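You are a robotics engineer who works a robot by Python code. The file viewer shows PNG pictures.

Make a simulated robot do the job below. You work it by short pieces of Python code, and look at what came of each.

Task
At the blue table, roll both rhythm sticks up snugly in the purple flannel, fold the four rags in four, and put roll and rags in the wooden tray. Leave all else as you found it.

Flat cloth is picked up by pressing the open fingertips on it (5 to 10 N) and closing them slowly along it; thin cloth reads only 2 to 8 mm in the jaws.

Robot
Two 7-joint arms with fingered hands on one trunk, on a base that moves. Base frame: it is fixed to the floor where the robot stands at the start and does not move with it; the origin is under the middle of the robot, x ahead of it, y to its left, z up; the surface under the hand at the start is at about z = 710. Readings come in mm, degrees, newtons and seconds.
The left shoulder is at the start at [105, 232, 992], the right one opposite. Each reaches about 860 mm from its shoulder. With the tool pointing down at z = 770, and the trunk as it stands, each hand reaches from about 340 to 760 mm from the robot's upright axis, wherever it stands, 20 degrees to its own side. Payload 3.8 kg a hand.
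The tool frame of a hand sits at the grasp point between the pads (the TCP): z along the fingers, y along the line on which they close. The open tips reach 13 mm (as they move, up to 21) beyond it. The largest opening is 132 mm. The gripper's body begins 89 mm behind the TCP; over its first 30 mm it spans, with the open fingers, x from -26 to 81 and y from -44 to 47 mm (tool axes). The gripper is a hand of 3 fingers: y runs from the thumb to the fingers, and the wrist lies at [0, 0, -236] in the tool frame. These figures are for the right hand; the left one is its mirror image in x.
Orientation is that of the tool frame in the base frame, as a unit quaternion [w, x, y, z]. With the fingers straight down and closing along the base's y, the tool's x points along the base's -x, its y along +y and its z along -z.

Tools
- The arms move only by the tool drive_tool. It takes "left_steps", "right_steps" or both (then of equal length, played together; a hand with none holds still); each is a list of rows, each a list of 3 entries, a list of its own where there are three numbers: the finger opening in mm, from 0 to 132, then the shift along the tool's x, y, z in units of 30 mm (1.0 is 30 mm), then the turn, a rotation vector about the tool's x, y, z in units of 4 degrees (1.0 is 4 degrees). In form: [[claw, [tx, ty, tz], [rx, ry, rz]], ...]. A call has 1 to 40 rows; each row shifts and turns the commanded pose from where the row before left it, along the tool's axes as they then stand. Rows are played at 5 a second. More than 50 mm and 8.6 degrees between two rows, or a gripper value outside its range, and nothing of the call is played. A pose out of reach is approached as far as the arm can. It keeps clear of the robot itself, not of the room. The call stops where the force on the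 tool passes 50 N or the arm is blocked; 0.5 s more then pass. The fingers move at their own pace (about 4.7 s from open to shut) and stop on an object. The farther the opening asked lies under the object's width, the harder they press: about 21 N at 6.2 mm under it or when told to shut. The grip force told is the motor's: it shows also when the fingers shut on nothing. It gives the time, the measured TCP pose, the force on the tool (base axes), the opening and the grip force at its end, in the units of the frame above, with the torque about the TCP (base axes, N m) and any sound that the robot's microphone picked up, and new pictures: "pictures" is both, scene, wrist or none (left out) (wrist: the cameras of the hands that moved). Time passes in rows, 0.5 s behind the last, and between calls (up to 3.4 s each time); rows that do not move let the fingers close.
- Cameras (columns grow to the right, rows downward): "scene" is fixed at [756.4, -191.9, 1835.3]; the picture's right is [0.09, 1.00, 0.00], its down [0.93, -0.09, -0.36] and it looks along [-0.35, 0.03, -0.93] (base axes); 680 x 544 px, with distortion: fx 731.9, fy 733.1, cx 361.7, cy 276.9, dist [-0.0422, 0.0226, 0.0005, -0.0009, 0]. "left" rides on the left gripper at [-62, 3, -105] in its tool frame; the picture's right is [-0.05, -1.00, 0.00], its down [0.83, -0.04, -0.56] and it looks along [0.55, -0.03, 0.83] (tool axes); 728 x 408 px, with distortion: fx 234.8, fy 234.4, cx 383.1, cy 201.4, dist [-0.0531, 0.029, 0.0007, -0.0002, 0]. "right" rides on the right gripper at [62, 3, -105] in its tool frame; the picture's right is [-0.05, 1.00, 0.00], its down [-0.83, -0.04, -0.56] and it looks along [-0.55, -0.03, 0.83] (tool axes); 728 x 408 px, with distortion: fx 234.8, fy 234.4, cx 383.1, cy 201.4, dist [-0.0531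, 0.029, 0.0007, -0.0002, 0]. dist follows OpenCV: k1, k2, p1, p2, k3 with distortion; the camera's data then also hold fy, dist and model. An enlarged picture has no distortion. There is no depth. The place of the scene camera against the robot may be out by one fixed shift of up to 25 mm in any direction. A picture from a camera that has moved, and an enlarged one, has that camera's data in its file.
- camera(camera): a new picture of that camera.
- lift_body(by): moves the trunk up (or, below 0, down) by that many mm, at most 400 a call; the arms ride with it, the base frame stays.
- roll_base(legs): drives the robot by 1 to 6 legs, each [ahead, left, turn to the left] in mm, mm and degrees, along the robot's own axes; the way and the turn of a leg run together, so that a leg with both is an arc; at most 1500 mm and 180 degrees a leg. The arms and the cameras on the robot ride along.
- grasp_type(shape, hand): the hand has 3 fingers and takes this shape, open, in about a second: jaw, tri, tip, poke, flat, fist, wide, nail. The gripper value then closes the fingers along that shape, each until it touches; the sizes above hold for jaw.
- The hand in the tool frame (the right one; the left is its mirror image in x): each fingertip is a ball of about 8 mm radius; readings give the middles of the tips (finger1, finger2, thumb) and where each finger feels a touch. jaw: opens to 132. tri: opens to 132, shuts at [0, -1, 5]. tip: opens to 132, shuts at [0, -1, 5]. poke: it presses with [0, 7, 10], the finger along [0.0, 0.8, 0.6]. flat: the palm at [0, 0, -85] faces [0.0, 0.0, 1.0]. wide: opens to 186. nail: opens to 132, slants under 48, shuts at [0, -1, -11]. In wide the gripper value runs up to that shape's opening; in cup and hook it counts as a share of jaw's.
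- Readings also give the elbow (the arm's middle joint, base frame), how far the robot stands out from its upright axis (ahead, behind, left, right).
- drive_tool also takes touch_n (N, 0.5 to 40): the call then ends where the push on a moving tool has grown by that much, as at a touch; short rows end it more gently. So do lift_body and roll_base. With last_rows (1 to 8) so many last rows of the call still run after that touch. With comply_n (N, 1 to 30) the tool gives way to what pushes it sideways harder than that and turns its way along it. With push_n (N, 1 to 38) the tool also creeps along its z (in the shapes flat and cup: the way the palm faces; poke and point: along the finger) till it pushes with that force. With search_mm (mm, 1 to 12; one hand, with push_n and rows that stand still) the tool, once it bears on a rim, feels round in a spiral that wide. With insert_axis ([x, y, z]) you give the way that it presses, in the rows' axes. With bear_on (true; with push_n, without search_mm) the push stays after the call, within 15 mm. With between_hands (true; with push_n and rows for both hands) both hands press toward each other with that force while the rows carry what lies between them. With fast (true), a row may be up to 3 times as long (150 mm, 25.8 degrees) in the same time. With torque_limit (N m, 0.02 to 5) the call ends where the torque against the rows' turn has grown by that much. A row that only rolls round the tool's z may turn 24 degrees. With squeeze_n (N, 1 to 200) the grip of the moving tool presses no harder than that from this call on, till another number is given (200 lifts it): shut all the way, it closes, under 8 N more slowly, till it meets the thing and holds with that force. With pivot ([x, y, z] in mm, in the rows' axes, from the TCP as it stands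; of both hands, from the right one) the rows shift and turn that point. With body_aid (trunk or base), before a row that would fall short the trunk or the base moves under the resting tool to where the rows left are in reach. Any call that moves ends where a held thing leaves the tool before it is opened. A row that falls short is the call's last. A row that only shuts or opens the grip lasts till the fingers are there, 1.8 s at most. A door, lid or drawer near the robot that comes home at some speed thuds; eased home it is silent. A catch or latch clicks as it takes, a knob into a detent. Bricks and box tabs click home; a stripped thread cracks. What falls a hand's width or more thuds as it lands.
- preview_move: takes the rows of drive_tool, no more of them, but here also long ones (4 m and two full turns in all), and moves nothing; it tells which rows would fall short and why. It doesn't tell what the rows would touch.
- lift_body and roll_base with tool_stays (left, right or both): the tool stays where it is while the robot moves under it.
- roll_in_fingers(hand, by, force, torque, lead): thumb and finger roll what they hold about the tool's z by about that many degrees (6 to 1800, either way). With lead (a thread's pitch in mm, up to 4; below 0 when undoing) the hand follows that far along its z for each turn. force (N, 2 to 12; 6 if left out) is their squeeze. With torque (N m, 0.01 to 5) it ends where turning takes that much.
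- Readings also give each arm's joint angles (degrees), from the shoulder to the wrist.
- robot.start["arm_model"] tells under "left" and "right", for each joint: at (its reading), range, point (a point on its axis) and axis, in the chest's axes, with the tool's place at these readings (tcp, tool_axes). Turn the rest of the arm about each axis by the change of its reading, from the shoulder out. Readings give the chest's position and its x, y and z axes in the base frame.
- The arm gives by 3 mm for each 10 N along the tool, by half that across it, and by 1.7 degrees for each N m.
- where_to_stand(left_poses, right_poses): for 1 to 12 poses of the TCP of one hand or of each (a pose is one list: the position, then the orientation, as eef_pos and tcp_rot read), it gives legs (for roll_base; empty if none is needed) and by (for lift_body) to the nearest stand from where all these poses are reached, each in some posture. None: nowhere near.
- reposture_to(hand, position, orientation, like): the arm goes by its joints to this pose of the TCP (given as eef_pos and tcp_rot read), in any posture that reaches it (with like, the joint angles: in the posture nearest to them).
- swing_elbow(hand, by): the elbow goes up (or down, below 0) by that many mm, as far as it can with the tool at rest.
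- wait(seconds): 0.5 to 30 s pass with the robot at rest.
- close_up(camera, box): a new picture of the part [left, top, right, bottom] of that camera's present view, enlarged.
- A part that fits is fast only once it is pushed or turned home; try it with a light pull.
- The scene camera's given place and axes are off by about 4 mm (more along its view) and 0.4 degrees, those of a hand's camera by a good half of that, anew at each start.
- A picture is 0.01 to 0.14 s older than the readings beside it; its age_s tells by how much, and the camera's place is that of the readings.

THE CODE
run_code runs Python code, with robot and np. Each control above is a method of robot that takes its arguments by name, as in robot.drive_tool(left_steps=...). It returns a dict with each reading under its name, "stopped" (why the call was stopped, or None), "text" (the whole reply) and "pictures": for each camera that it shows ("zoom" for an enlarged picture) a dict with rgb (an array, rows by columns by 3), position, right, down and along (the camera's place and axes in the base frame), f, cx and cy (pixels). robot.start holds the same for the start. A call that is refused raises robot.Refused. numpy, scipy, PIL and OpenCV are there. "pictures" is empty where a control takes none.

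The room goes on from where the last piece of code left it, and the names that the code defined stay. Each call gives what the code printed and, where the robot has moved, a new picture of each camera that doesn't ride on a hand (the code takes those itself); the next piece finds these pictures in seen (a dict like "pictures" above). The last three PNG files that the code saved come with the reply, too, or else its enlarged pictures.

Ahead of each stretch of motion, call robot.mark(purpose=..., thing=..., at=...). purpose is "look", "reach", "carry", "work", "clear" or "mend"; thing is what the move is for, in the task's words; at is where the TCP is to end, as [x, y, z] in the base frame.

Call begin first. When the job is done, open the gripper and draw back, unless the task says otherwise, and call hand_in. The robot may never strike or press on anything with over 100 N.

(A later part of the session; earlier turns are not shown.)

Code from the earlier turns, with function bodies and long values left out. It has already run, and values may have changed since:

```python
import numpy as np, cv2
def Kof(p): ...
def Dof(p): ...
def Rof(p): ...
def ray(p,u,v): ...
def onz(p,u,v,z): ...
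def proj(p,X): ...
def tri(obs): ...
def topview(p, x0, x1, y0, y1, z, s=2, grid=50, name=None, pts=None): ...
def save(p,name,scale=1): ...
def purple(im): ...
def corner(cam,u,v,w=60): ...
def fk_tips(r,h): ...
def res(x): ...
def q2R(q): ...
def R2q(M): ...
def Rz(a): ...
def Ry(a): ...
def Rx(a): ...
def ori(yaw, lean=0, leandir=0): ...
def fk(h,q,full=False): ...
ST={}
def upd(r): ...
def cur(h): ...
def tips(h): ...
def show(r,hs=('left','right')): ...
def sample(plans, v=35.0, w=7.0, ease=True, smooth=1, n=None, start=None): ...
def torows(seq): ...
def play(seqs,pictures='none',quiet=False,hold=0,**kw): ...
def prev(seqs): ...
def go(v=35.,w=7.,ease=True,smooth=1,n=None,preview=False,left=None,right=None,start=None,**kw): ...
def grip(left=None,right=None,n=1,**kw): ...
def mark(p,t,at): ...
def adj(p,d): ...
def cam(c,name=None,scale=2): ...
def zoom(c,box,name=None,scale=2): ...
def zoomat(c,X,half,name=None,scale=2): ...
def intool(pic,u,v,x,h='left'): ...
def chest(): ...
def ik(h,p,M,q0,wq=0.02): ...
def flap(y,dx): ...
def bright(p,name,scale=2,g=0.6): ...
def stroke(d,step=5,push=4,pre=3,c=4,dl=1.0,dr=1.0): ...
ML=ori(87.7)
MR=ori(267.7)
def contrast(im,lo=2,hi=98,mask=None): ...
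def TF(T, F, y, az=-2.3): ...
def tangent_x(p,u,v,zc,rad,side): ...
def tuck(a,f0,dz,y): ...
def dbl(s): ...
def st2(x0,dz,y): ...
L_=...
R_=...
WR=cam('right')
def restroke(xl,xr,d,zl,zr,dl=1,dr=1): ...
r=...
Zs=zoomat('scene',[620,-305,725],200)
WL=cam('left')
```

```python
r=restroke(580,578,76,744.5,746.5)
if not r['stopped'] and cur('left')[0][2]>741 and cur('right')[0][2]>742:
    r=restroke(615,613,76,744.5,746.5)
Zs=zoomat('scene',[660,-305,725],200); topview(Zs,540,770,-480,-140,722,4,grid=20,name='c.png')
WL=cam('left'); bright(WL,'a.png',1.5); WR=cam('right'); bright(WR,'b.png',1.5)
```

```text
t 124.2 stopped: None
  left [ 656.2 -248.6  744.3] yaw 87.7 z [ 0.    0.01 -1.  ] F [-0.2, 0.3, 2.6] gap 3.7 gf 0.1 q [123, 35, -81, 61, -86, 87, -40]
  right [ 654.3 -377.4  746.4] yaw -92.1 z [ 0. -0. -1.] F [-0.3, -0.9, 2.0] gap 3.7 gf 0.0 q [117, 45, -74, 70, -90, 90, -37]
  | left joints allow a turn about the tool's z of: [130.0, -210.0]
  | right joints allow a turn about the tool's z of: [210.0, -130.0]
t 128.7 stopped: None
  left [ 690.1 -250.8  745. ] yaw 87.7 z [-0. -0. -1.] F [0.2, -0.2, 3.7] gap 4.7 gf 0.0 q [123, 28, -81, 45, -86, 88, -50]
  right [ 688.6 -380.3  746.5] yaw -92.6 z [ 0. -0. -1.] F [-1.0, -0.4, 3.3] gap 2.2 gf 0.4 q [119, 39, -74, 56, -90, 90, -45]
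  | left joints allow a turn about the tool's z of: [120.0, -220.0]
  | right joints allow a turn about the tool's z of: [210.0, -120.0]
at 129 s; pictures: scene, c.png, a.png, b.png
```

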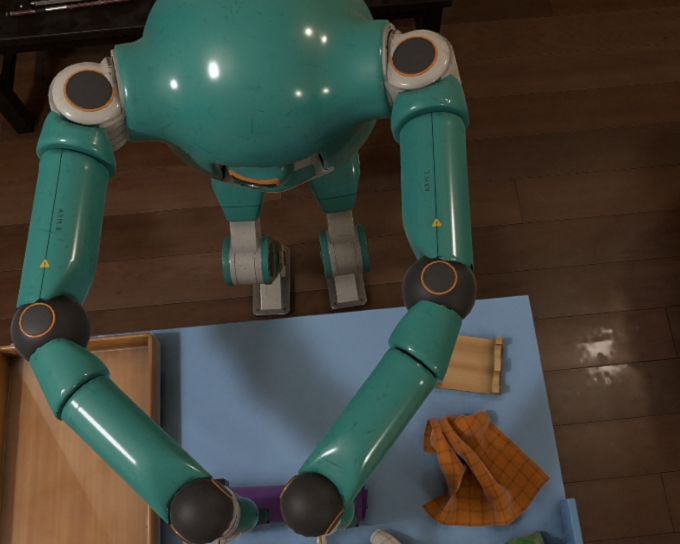

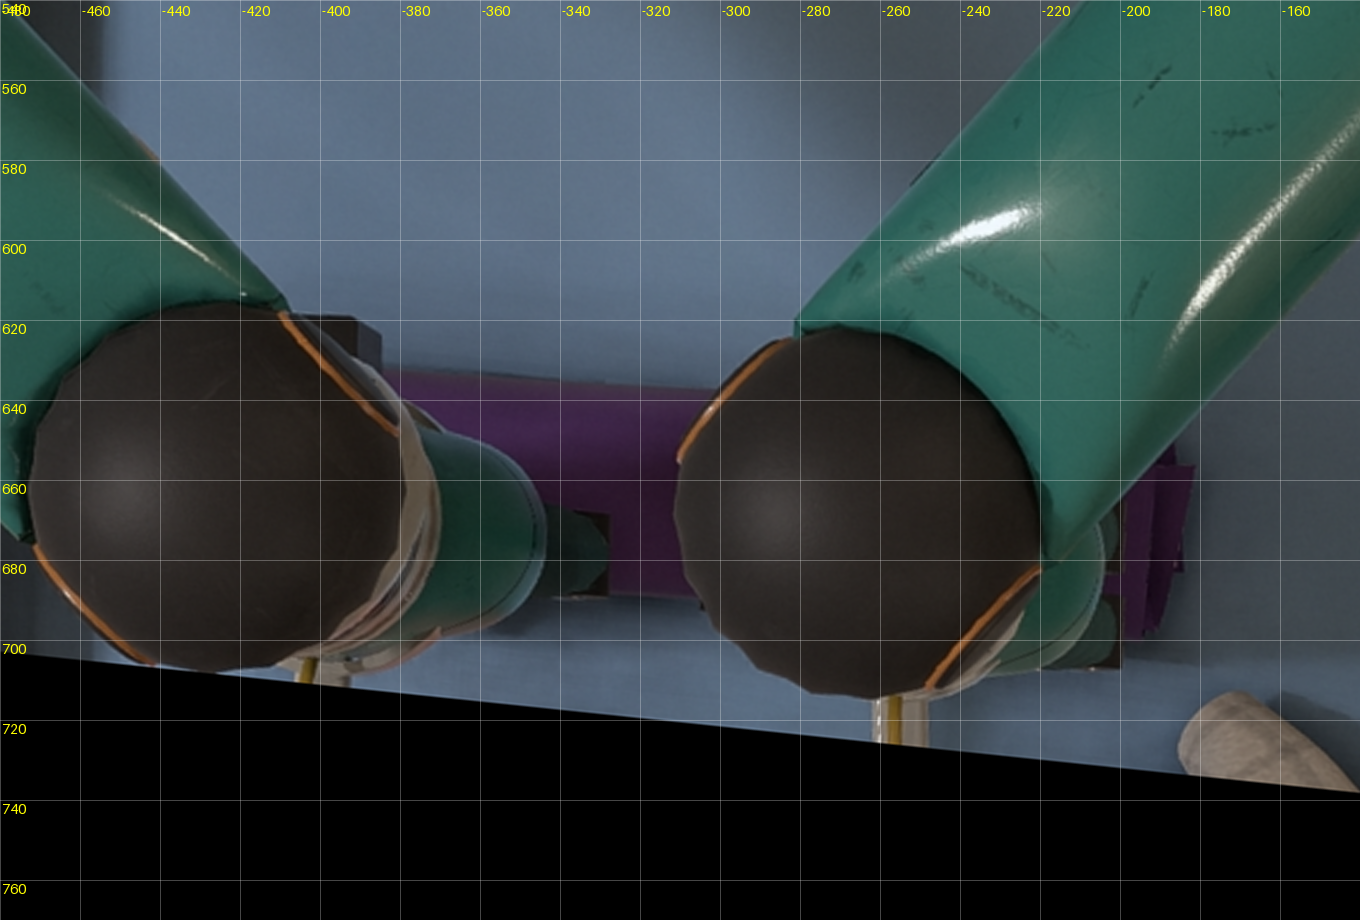

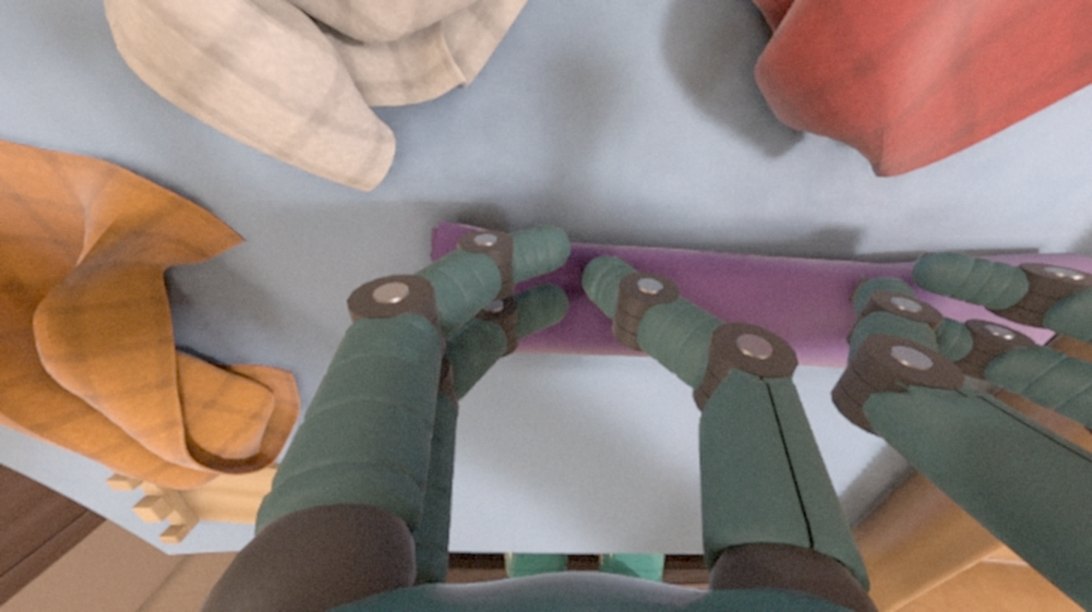

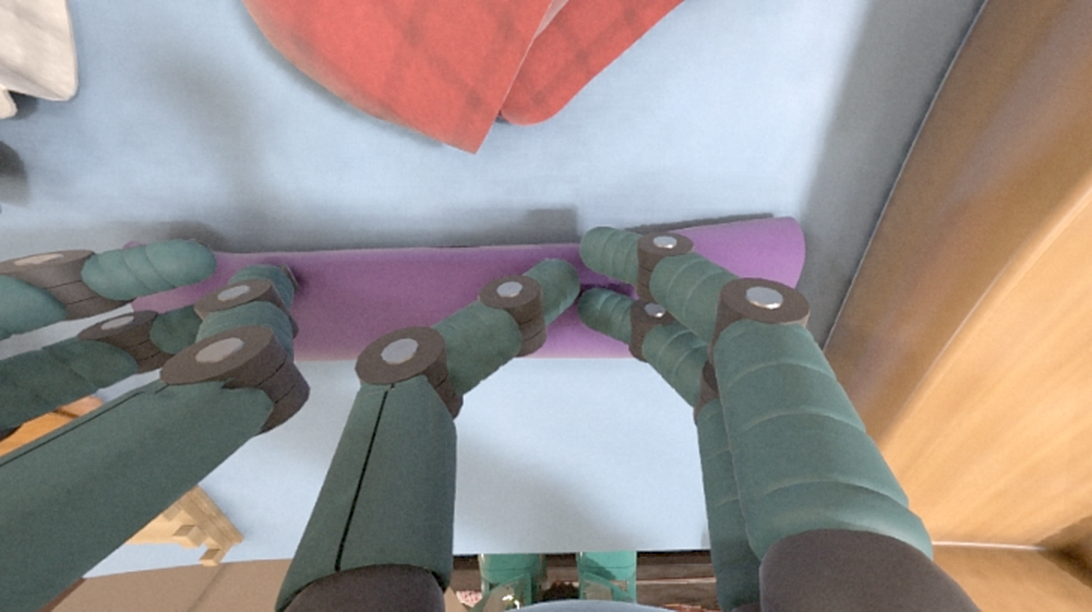

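```python
r=restroke(657,657,38,744.5,746.5,dl=0.95,dr=1.1)
mark('reach','roll of flannel and sticks',[680,-318,726])
L_=[(cur('left')[0]+[-3,0,14],ML,4,12),([660,-190,800],ori(100),30),([600,-110,850],ori(120),40)]
R_=[(cur('right')[0]+[-3,0,14],MR,70,12),([690,-365,778],ori(225),70),([681,-319,770],ori(176),70)]
r=go(left=L_,right=R_,v=25,w=8.3)
Zs=zoomat('scene',[660,-305,725],200); topview(Zs,540,770,-480,-140,722,4,grid=20,name='c.png')
WL=cam('left'); bright(WL,'a.png',1.5); WR=cam('right'); bright(WR,'b.png',2)
```

```text
t 132.1 stopped: None
  left [ 692.9 -249.8  744.5] yaw 87.7 z [-0. -0. -1.] F [0.1, 0.3, 2.8] gap 4.0 gf 0.1 q [123, 28, -80, 43, -86, 88, -50]
  right [ 698.4 -379.3  747.1] yaw -92.1 z [-0. -0. -1.] F [-0.6, -0.5, 2.5] gap 3.5 gf 0.0 q [119, 37, -74, 51, -90, 90, -48]
  | left_touch: [-, -, [4.0, -13.5, 16.2]]
  | left joints allow a turn about the tool's z of: [120.0, -220.0]
  | right joints allow a turn about the tool's z of: [220.0, -120.0]
t 135.5 stopped: None
  left [ 600.  -110.5  849.2] yaw 120.2 z [ 0.    0.01 -1.  ] F [0.1, -0.6, 0.2] gap 38.9 gf 0.1 q [126, 64, -76, 89, -79, 95, -5]
  right [ 681.4 -319.2  769.4] yaw 175.5 z [ 0.01  0.01 -1.  ] F [-0.2, -0.6, -0.1] gap 69.6 gf 0.2 q [122, 32, -74, 52, -90, 92, 51]
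  | left joints allow a turn about the tool's z of: [160.0, -180.0]
  | right joints allow a turn about the tool's z of: [120.0, -220.0]
at 135 s; pictures: scene, c.png, a.png, b.png
```

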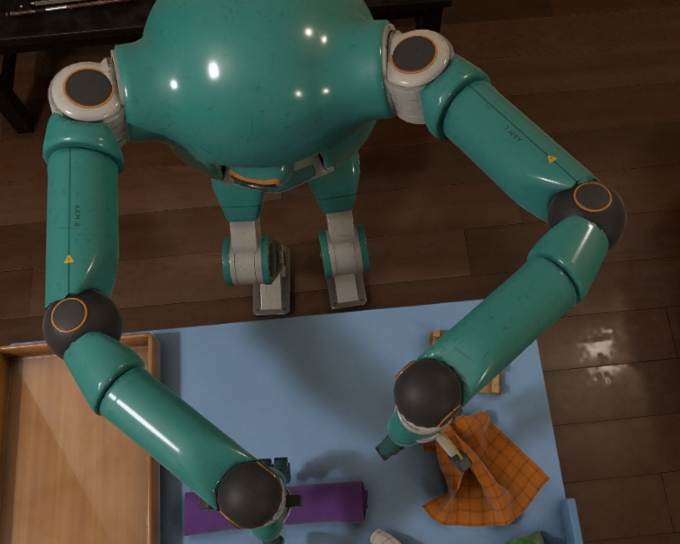

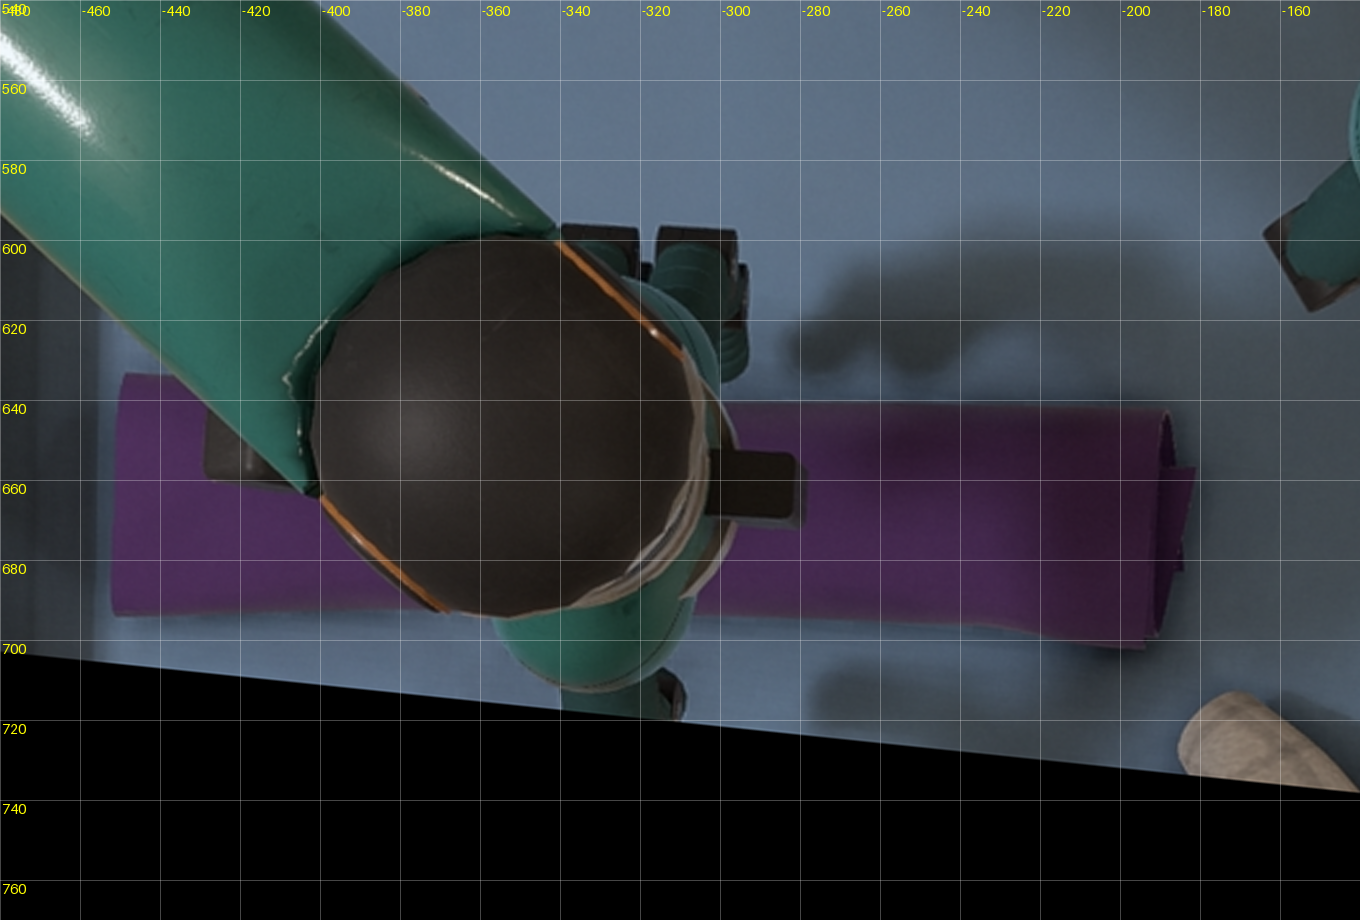

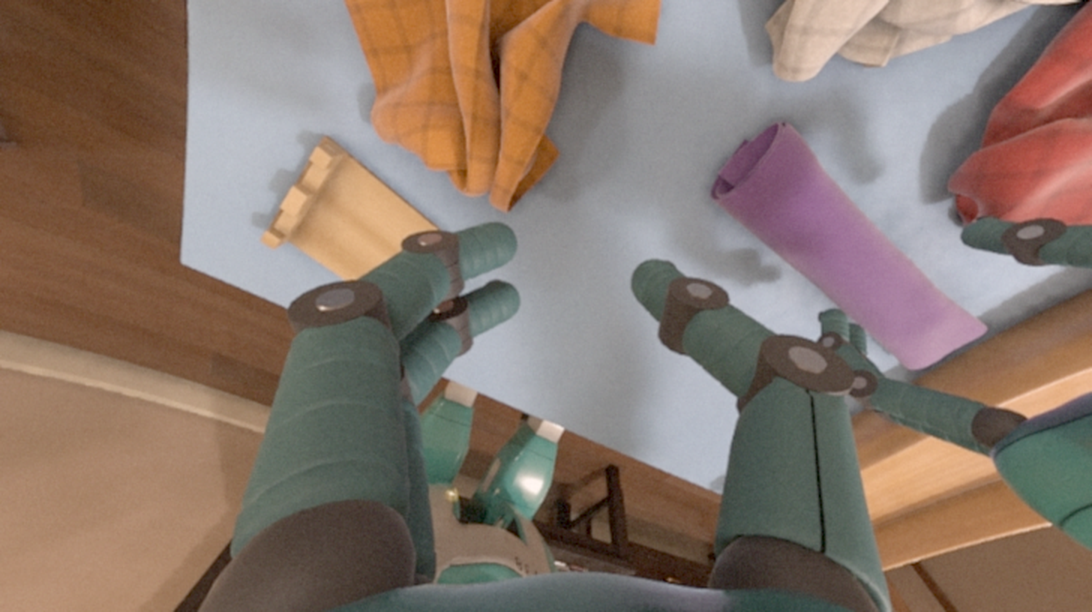

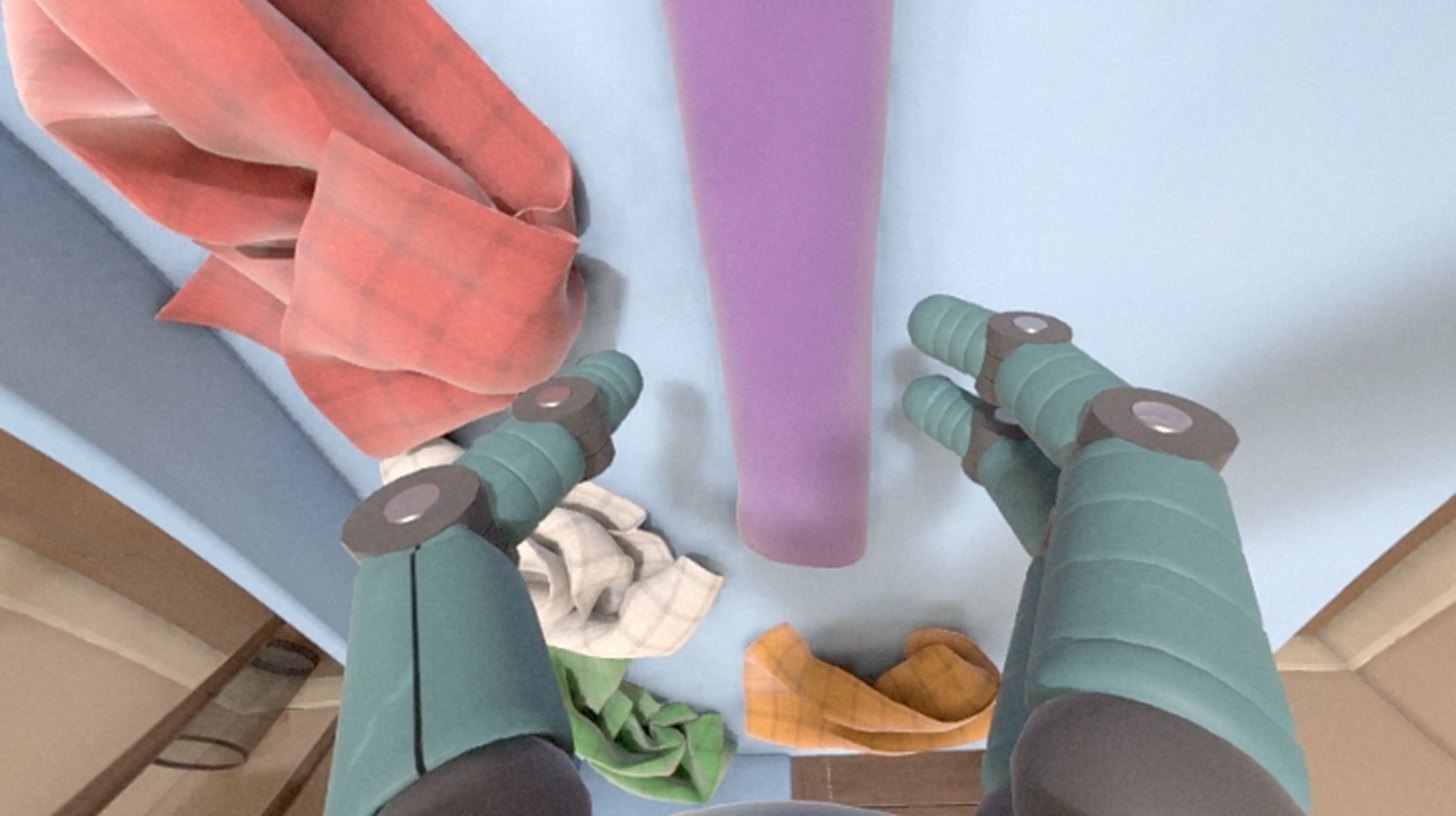

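```python
zl=zoomat('left',[670,-195,722],50); bright(zl,'a.png',2,0.5)
print('roll by right cam',onz(WR,703/2,250/2,722).round(1),onz(WR,877/2,250/2,722).round(1),onz(WR,738/2,480/2,722).round(1),onz(WR,870/2,480/2,722).round(1))
zr=zoom('right',[0,0,340,240],'b.png',1.7); zr2=zoom('right',[180,210,520,408],'c.png')
```

```text
roll by right cam [ 698.9 -341.3  722. ] [ 643.7 -334.3  722. ] [ 704.1 -241.1  722. ] [ 646.7 -233.8  722. ]
at 135 s; pictures: a.png, b.png, c.png
```

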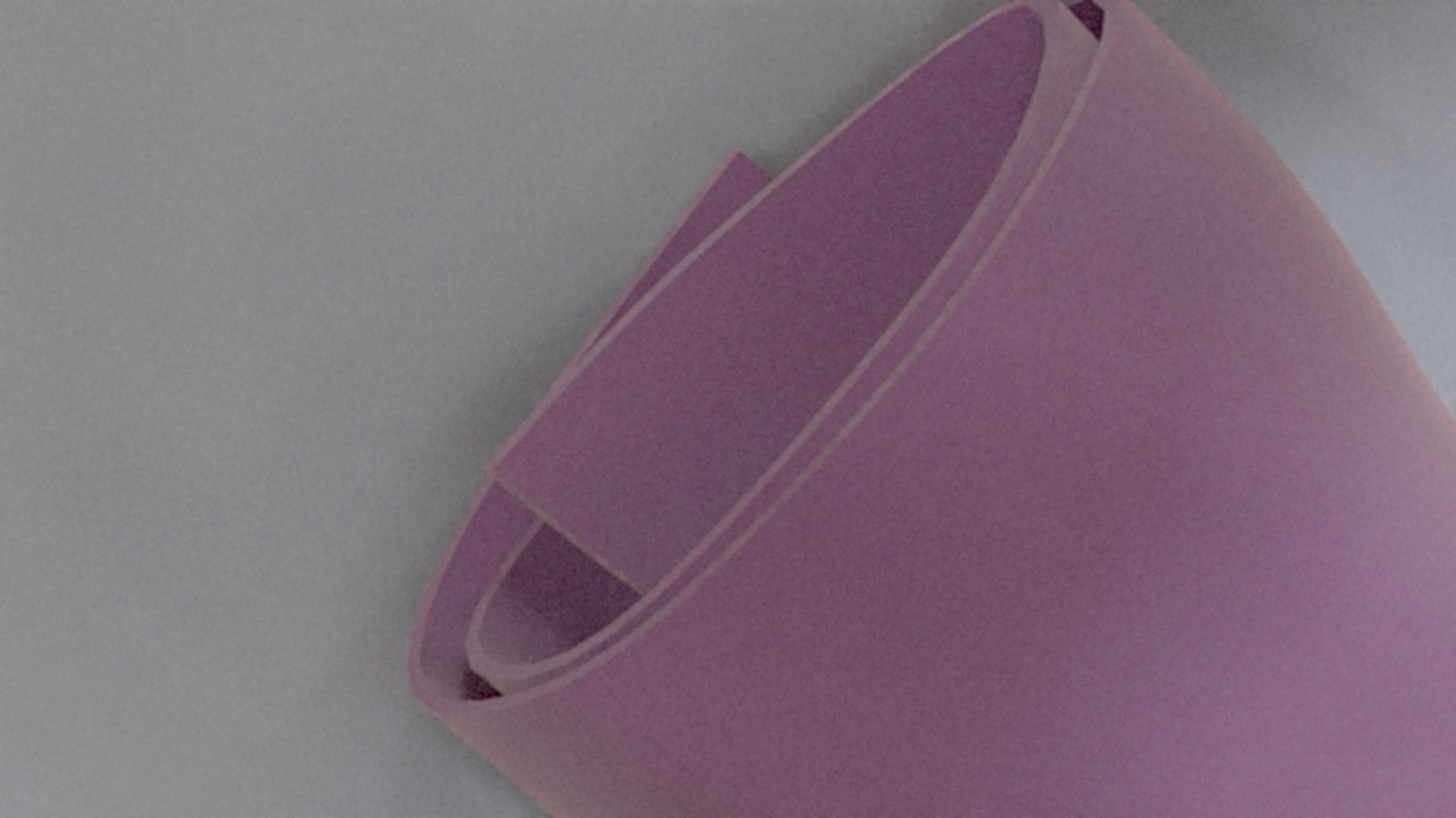

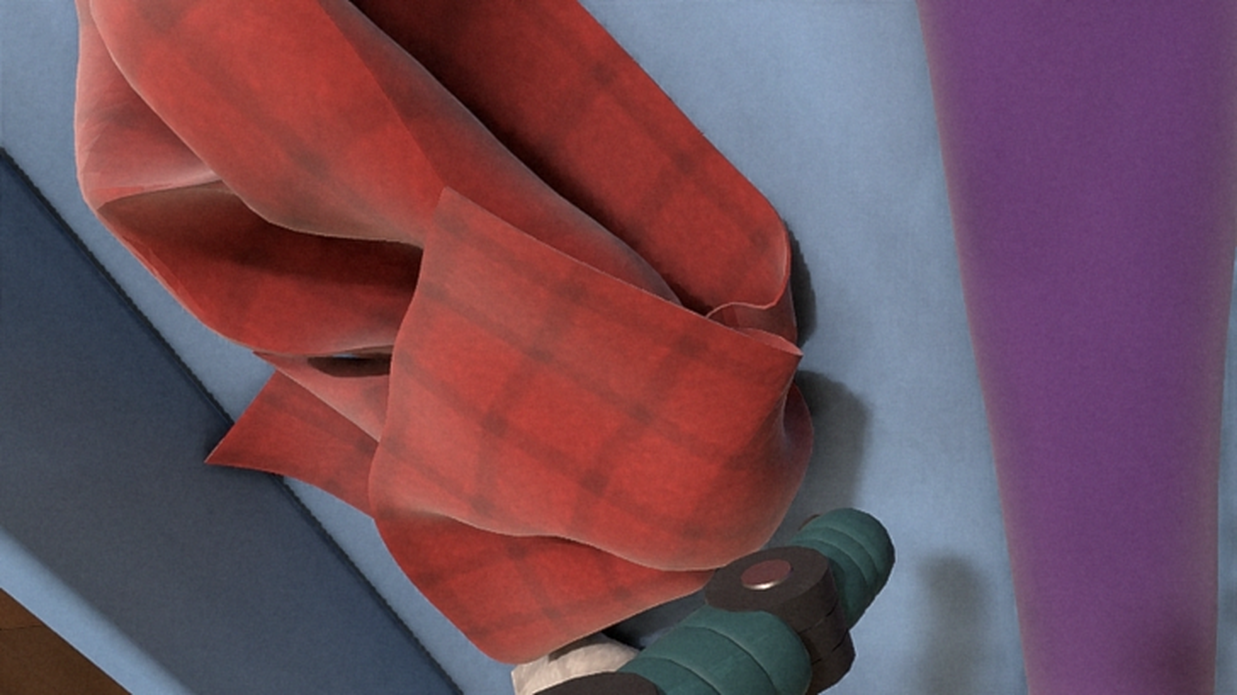

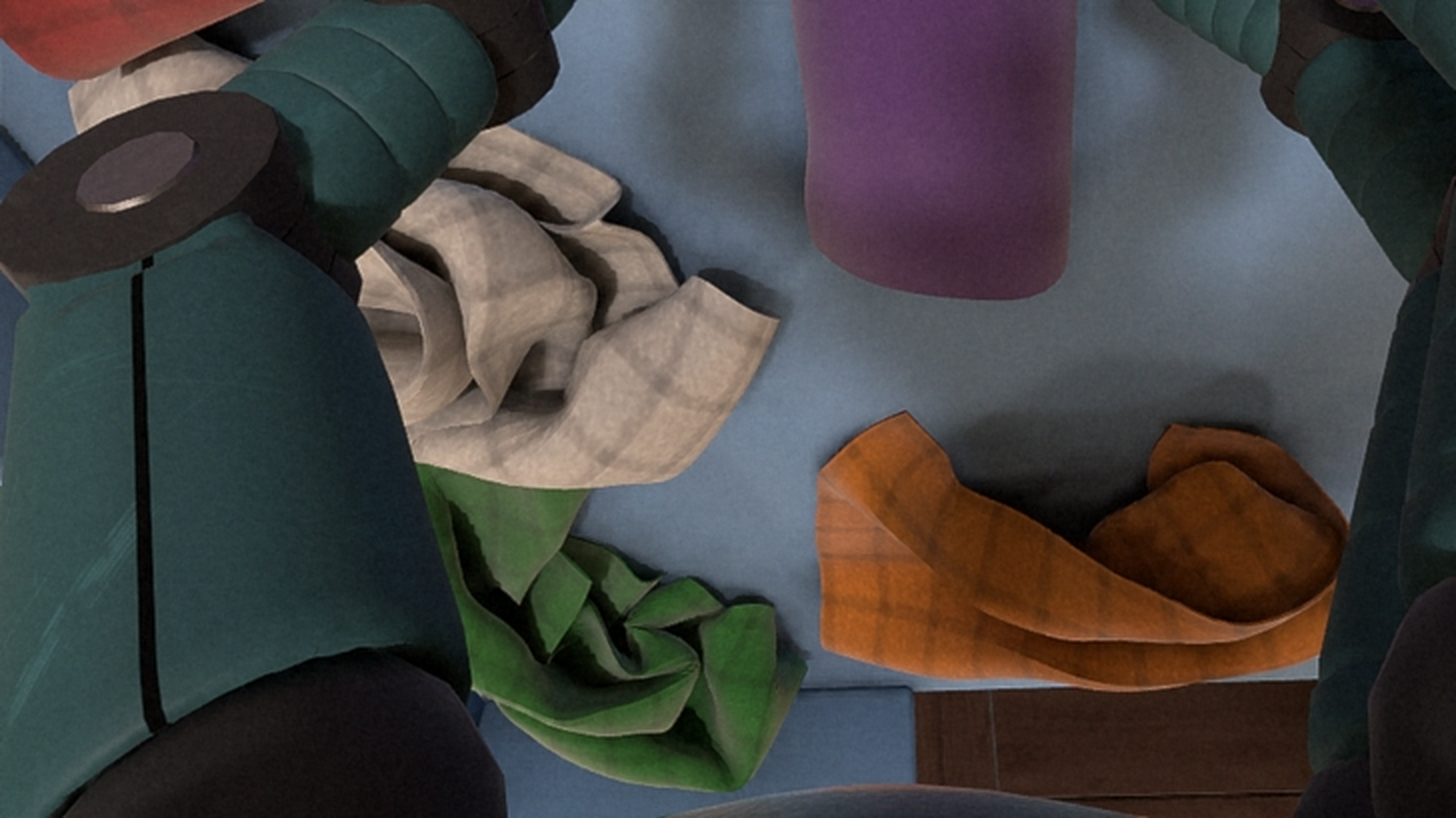

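```python
G=np.array([671.5,-318,725.2]); MG=ori(177.7,0.5,178)
mark('reach','roll of flannel and sticks',G)
r=go(right=[(G+[0,0,25],MG,63),(G,MG,63,9)],v=14)
r=grip(right=0,squeeze_n=7,n=2)
print(ST['right_fingertips'])
mark('carry','roll of flannel and sticks',[550,-665,735])
r=go(right=[(G+[-3,0,22],MG,0)],v=8,hold=1)
print(ST['right_fingertips'])
WR=cam('right'); bright(WR,'b.png',1.5); zl=zoomat('left',[670,-270,735],120); bright(zl,'a.png',2,0.6)
```

```text
t 136.9 stopped: None
  right [ 671.3 -317.7  724.6] yaw 177.7 z [-0.01  0.   -1.  ] F [-0.2, -0.5, 0.2] gap 63.0 gf 0.2 q [118, 32, -75, 54, -91, 88, 50]
  | right joints allow a turn about the tool's z of: [120.0, -220.0]
t 139.1 stopped: None
  right [ 671.4 -317.9  725.4] yaw 177.7 z [-0.01  0.   -1.  ] F [-0.8, -0.5, 1.5] gap 40.6 gf 6.8 q [118, 32, -75, 54, -91, 88, 51]
  | left_mean force: [0.0, -0.4, 0.04]
  | right_mean force: [-0.44, -0.41, 1.02]
  | right joints allow a turn about the tool's z of: [120.0, -220.0]
[[11.5, 25.7, 4.5], [-12.7, 26.4, 6.1], [0.1, -31.5, 4.3]]
t 140.2 stopped: None
  right [ 669.2 -318.1  746.7] yaw 177.7 z [-0.01  0.   -1.  ] F [-0.1, -0.2, -1.1] gap 40.6 gf 6.9 q [120, 33, -74, 56, -91, 90, 51]
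  | right joints allow a turn about the tool's z of: [120.0, -220.0]
[[11.5, 25.7, 4.5], [-12.7, 26.4, 6.1], [0.1, -31.5, 4.3]]
at 140 s; pictures: scene, b.png, a.png
```

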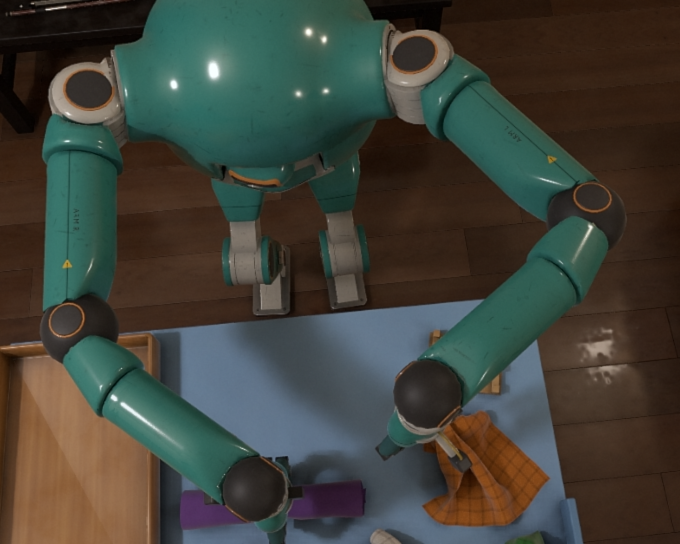

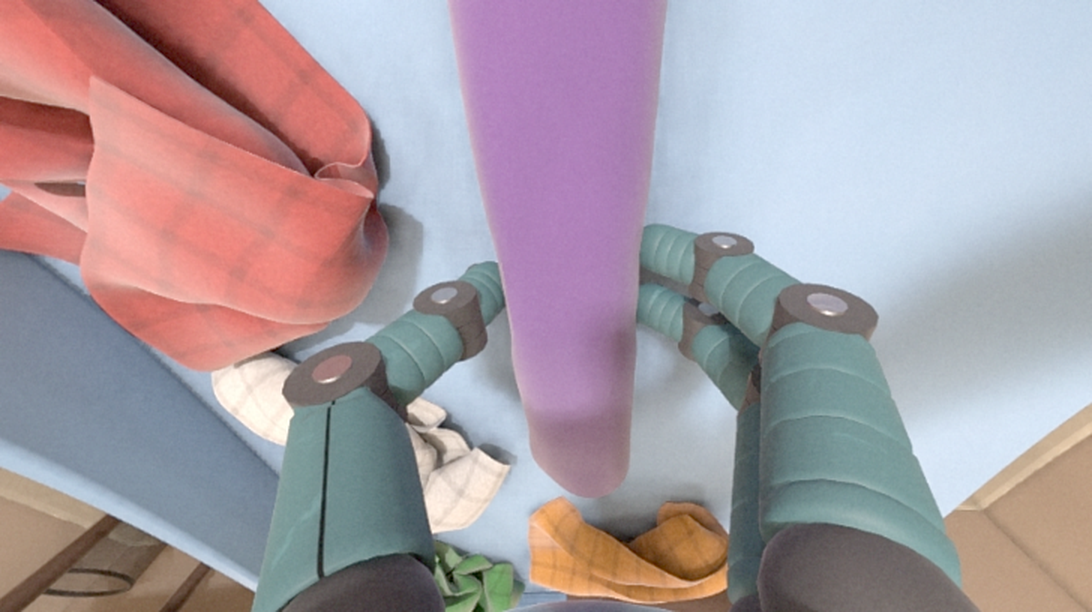

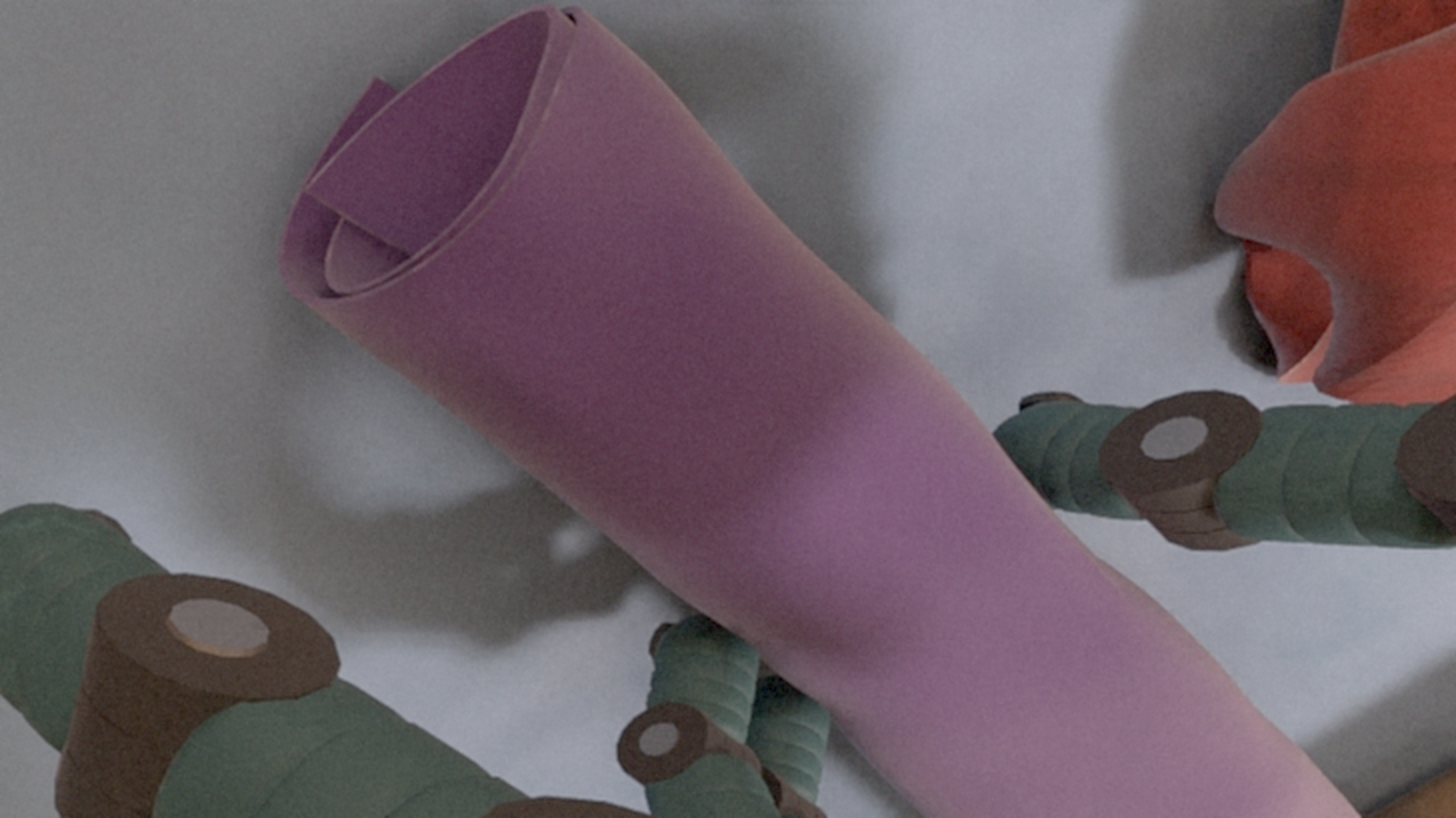

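```python
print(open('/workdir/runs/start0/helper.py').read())
print(cur('right'), cur('left'))
p=cam('scene','s.png'); q=cam('right','r.png'); l=cam('left','l.png')
```

```text
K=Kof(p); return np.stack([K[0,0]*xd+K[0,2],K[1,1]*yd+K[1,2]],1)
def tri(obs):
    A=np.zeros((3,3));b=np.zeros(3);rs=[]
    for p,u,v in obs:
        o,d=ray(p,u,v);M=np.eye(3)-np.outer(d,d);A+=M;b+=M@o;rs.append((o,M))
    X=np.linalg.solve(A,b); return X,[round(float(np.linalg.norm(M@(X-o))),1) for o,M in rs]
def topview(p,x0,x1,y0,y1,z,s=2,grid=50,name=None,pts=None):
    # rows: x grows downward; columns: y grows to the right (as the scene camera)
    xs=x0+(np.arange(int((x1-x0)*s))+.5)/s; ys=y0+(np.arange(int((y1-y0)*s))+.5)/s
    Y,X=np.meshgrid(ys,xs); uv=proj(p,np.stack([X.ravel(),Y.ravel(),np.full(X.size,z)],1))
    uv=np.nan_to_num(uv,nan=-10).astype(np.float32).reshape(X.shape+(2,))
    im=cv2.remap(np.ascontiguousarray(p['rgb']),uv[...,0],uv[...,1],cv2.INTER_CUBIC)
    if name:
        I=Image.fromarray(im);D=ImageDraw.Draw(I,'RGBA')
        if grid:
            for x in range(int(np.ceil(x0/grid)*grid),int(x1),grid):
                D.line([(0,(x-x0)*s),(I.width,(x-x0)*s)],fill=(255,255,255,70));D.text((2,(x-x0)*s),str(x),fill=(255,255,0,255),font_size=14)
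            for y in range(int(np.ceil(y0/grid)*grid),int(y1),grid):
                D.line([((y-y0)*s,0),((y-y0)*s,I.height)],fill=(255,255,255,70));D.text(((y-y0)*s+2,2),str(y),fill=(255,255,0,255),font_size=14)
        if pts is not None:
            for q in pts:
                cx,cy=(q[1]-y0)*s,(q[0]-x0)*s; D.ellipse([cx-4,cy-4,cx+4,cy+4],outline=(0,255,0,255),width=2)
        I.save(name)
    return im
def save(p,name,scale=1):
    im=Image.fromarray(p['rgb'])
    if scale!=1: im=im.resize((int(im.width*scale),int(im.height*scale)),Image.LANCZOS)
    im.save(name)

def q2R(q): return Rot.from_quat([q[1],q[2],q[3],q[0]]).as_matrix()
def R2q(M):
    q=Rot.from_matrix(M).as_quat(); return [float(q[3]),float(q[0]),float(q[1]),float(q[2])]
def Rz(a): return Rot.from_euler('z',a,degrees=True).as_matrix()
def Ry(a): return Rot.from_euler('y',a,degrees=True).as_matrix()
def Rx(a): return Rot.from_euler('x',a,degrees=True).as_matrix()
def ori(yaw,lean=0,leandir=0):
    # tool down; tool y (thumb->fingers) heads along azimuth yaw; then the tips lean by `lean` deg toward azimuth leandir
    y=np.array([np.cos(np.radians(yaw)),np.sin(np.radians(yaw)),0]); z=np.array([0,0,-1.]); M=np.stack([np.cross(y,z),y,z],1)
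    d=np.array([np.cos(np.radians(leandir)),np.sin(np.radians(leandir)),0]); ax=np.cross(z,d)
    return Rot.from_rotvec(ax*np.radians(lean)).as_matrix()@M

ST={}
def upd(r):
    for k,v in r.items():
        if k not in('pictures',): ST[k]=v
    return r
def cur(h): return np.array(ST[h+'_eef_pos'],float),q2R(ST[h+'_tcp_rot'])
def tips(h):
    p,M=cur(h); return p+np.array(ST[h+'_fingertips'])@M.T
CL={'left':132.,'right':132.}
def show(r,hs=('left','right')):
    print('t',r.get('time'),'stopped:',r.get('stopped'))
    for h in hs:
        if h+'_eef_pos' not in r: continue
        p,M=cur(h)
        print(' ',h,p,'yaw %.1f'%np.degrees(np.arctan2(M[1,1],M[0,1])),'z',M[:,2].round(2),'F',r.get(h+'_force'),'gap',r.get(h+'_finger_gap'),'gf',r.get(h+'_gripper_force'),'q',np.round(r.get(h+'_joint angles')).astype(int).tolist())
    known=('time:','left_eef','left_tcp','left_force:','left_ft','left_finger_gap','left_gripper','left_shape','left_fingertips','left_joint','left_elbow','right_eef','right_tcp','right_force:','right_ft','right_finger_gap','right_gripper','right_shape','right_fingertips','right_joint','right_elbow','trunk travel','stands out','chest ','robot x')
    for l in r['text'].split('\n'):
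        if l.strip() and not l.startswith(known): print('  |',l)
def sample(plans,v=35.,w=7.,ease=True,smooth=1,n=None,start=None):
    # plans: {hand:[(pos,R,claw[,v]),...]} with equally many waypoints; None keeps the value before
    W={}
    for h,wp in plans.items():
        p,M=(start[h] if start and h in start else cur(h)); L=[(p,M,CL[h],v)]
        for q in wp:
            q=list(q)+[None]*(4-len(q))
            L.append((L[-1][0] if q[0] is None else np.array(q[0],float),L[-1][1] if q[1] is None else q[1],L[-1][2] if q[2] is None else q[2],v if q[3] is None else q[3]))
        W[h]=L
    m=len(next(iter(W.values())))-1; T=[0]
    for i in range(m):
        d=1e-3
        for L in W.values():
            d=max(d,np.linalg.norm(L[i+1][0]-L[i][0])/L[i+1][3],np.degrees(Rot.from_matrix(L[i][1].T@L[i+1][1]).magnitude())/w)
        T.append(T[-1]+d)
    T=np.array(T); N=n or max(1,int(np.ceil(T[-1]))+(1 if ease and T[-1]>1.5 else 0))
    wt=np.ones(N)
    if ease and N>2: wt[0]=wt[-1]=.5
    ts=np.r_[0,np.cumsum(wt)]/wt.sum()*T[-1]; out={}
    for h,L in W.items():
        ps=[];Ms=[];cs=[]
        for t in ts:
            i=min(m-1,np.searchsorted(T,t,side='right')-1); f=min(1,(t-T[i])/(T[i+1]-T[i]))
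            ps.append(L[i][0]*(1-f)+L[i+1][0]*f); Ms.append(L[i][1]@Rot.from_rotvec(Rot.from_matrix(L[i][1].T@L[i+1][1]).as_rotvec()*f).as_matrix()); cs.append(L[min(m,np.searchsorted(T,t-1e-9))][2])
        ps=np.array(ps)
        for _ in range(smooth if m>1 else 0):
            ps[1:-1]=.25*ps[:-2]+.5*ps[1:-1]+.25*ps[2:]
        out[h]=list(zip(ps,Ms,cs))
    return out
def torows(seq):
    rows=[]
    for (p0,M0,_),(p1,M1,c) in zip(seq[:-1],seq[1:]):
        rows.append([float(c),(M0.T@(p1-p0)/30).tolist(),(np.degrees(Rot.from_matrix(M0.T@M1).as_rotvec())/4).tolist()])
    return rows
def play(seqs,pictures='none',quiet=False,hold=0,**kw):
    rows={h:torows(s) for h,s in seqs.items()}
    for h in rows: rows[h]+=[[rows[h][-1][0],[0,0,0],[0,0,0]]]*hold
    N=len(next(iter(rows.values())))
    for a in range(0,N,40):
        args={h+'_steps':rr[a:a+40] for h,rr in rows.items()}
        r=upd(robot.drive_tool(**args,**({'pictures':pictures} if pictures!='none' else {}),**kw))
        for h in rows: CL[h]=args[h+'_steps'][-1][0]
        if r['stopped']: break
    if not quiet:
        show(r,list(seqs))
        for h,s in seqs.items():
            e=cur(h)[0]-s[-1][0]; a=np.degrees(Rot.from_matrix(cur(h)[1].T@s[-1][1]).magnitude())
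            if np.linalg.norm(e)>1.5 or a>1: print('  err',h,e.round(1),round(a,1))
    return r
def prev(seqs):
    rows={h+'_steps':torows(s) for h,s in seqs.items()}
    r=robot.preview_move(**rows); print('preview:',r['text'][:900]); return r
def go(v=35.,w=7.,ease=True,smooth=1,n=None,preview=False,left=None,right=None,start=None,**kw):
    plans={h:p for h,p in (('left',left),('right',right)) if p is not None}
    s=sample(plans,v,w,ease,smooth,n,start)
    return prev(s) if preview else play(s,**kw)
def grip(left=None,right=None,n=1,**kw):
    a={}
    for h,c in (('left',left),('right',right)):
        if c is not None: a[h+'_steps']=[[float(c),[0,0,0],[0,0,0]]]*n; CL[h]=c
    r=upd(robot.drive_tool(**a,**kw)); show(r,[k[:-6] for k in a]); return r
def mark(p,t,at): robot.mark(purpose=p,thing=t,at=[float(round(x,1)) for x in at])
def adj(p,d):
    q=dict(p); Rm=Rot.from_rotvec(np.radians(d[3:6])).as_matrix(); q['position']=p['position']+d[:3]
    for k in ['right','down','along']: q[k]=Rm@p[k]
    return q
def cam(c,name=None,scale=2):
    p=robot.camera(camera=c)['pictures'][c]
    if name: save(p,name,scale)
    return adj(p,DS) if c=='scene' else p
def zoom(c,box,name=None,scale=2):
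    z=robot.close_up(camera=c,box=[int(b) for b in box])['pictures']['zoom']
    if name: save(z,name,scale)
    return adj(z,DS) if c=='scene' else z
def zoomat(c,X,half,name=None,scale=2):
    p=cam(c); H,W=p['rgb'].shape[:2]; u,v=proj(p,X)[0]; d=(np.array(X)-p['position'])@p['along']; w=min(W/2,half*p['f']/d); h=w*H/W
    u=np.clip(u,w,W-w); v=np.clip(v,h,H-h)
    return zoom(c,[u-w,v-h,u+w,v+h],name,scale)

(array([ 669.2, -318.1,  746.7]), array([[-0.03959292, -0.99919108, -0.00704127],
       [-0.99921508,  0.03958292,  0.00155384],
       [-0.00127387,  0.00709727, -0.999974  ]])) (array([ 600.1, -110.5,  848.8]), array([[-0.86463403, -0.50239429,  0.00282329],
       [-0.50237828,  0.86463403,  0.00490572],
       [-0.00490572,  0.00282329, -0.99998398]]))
at 140 s; pictures: s.png, r.png, l.png
```

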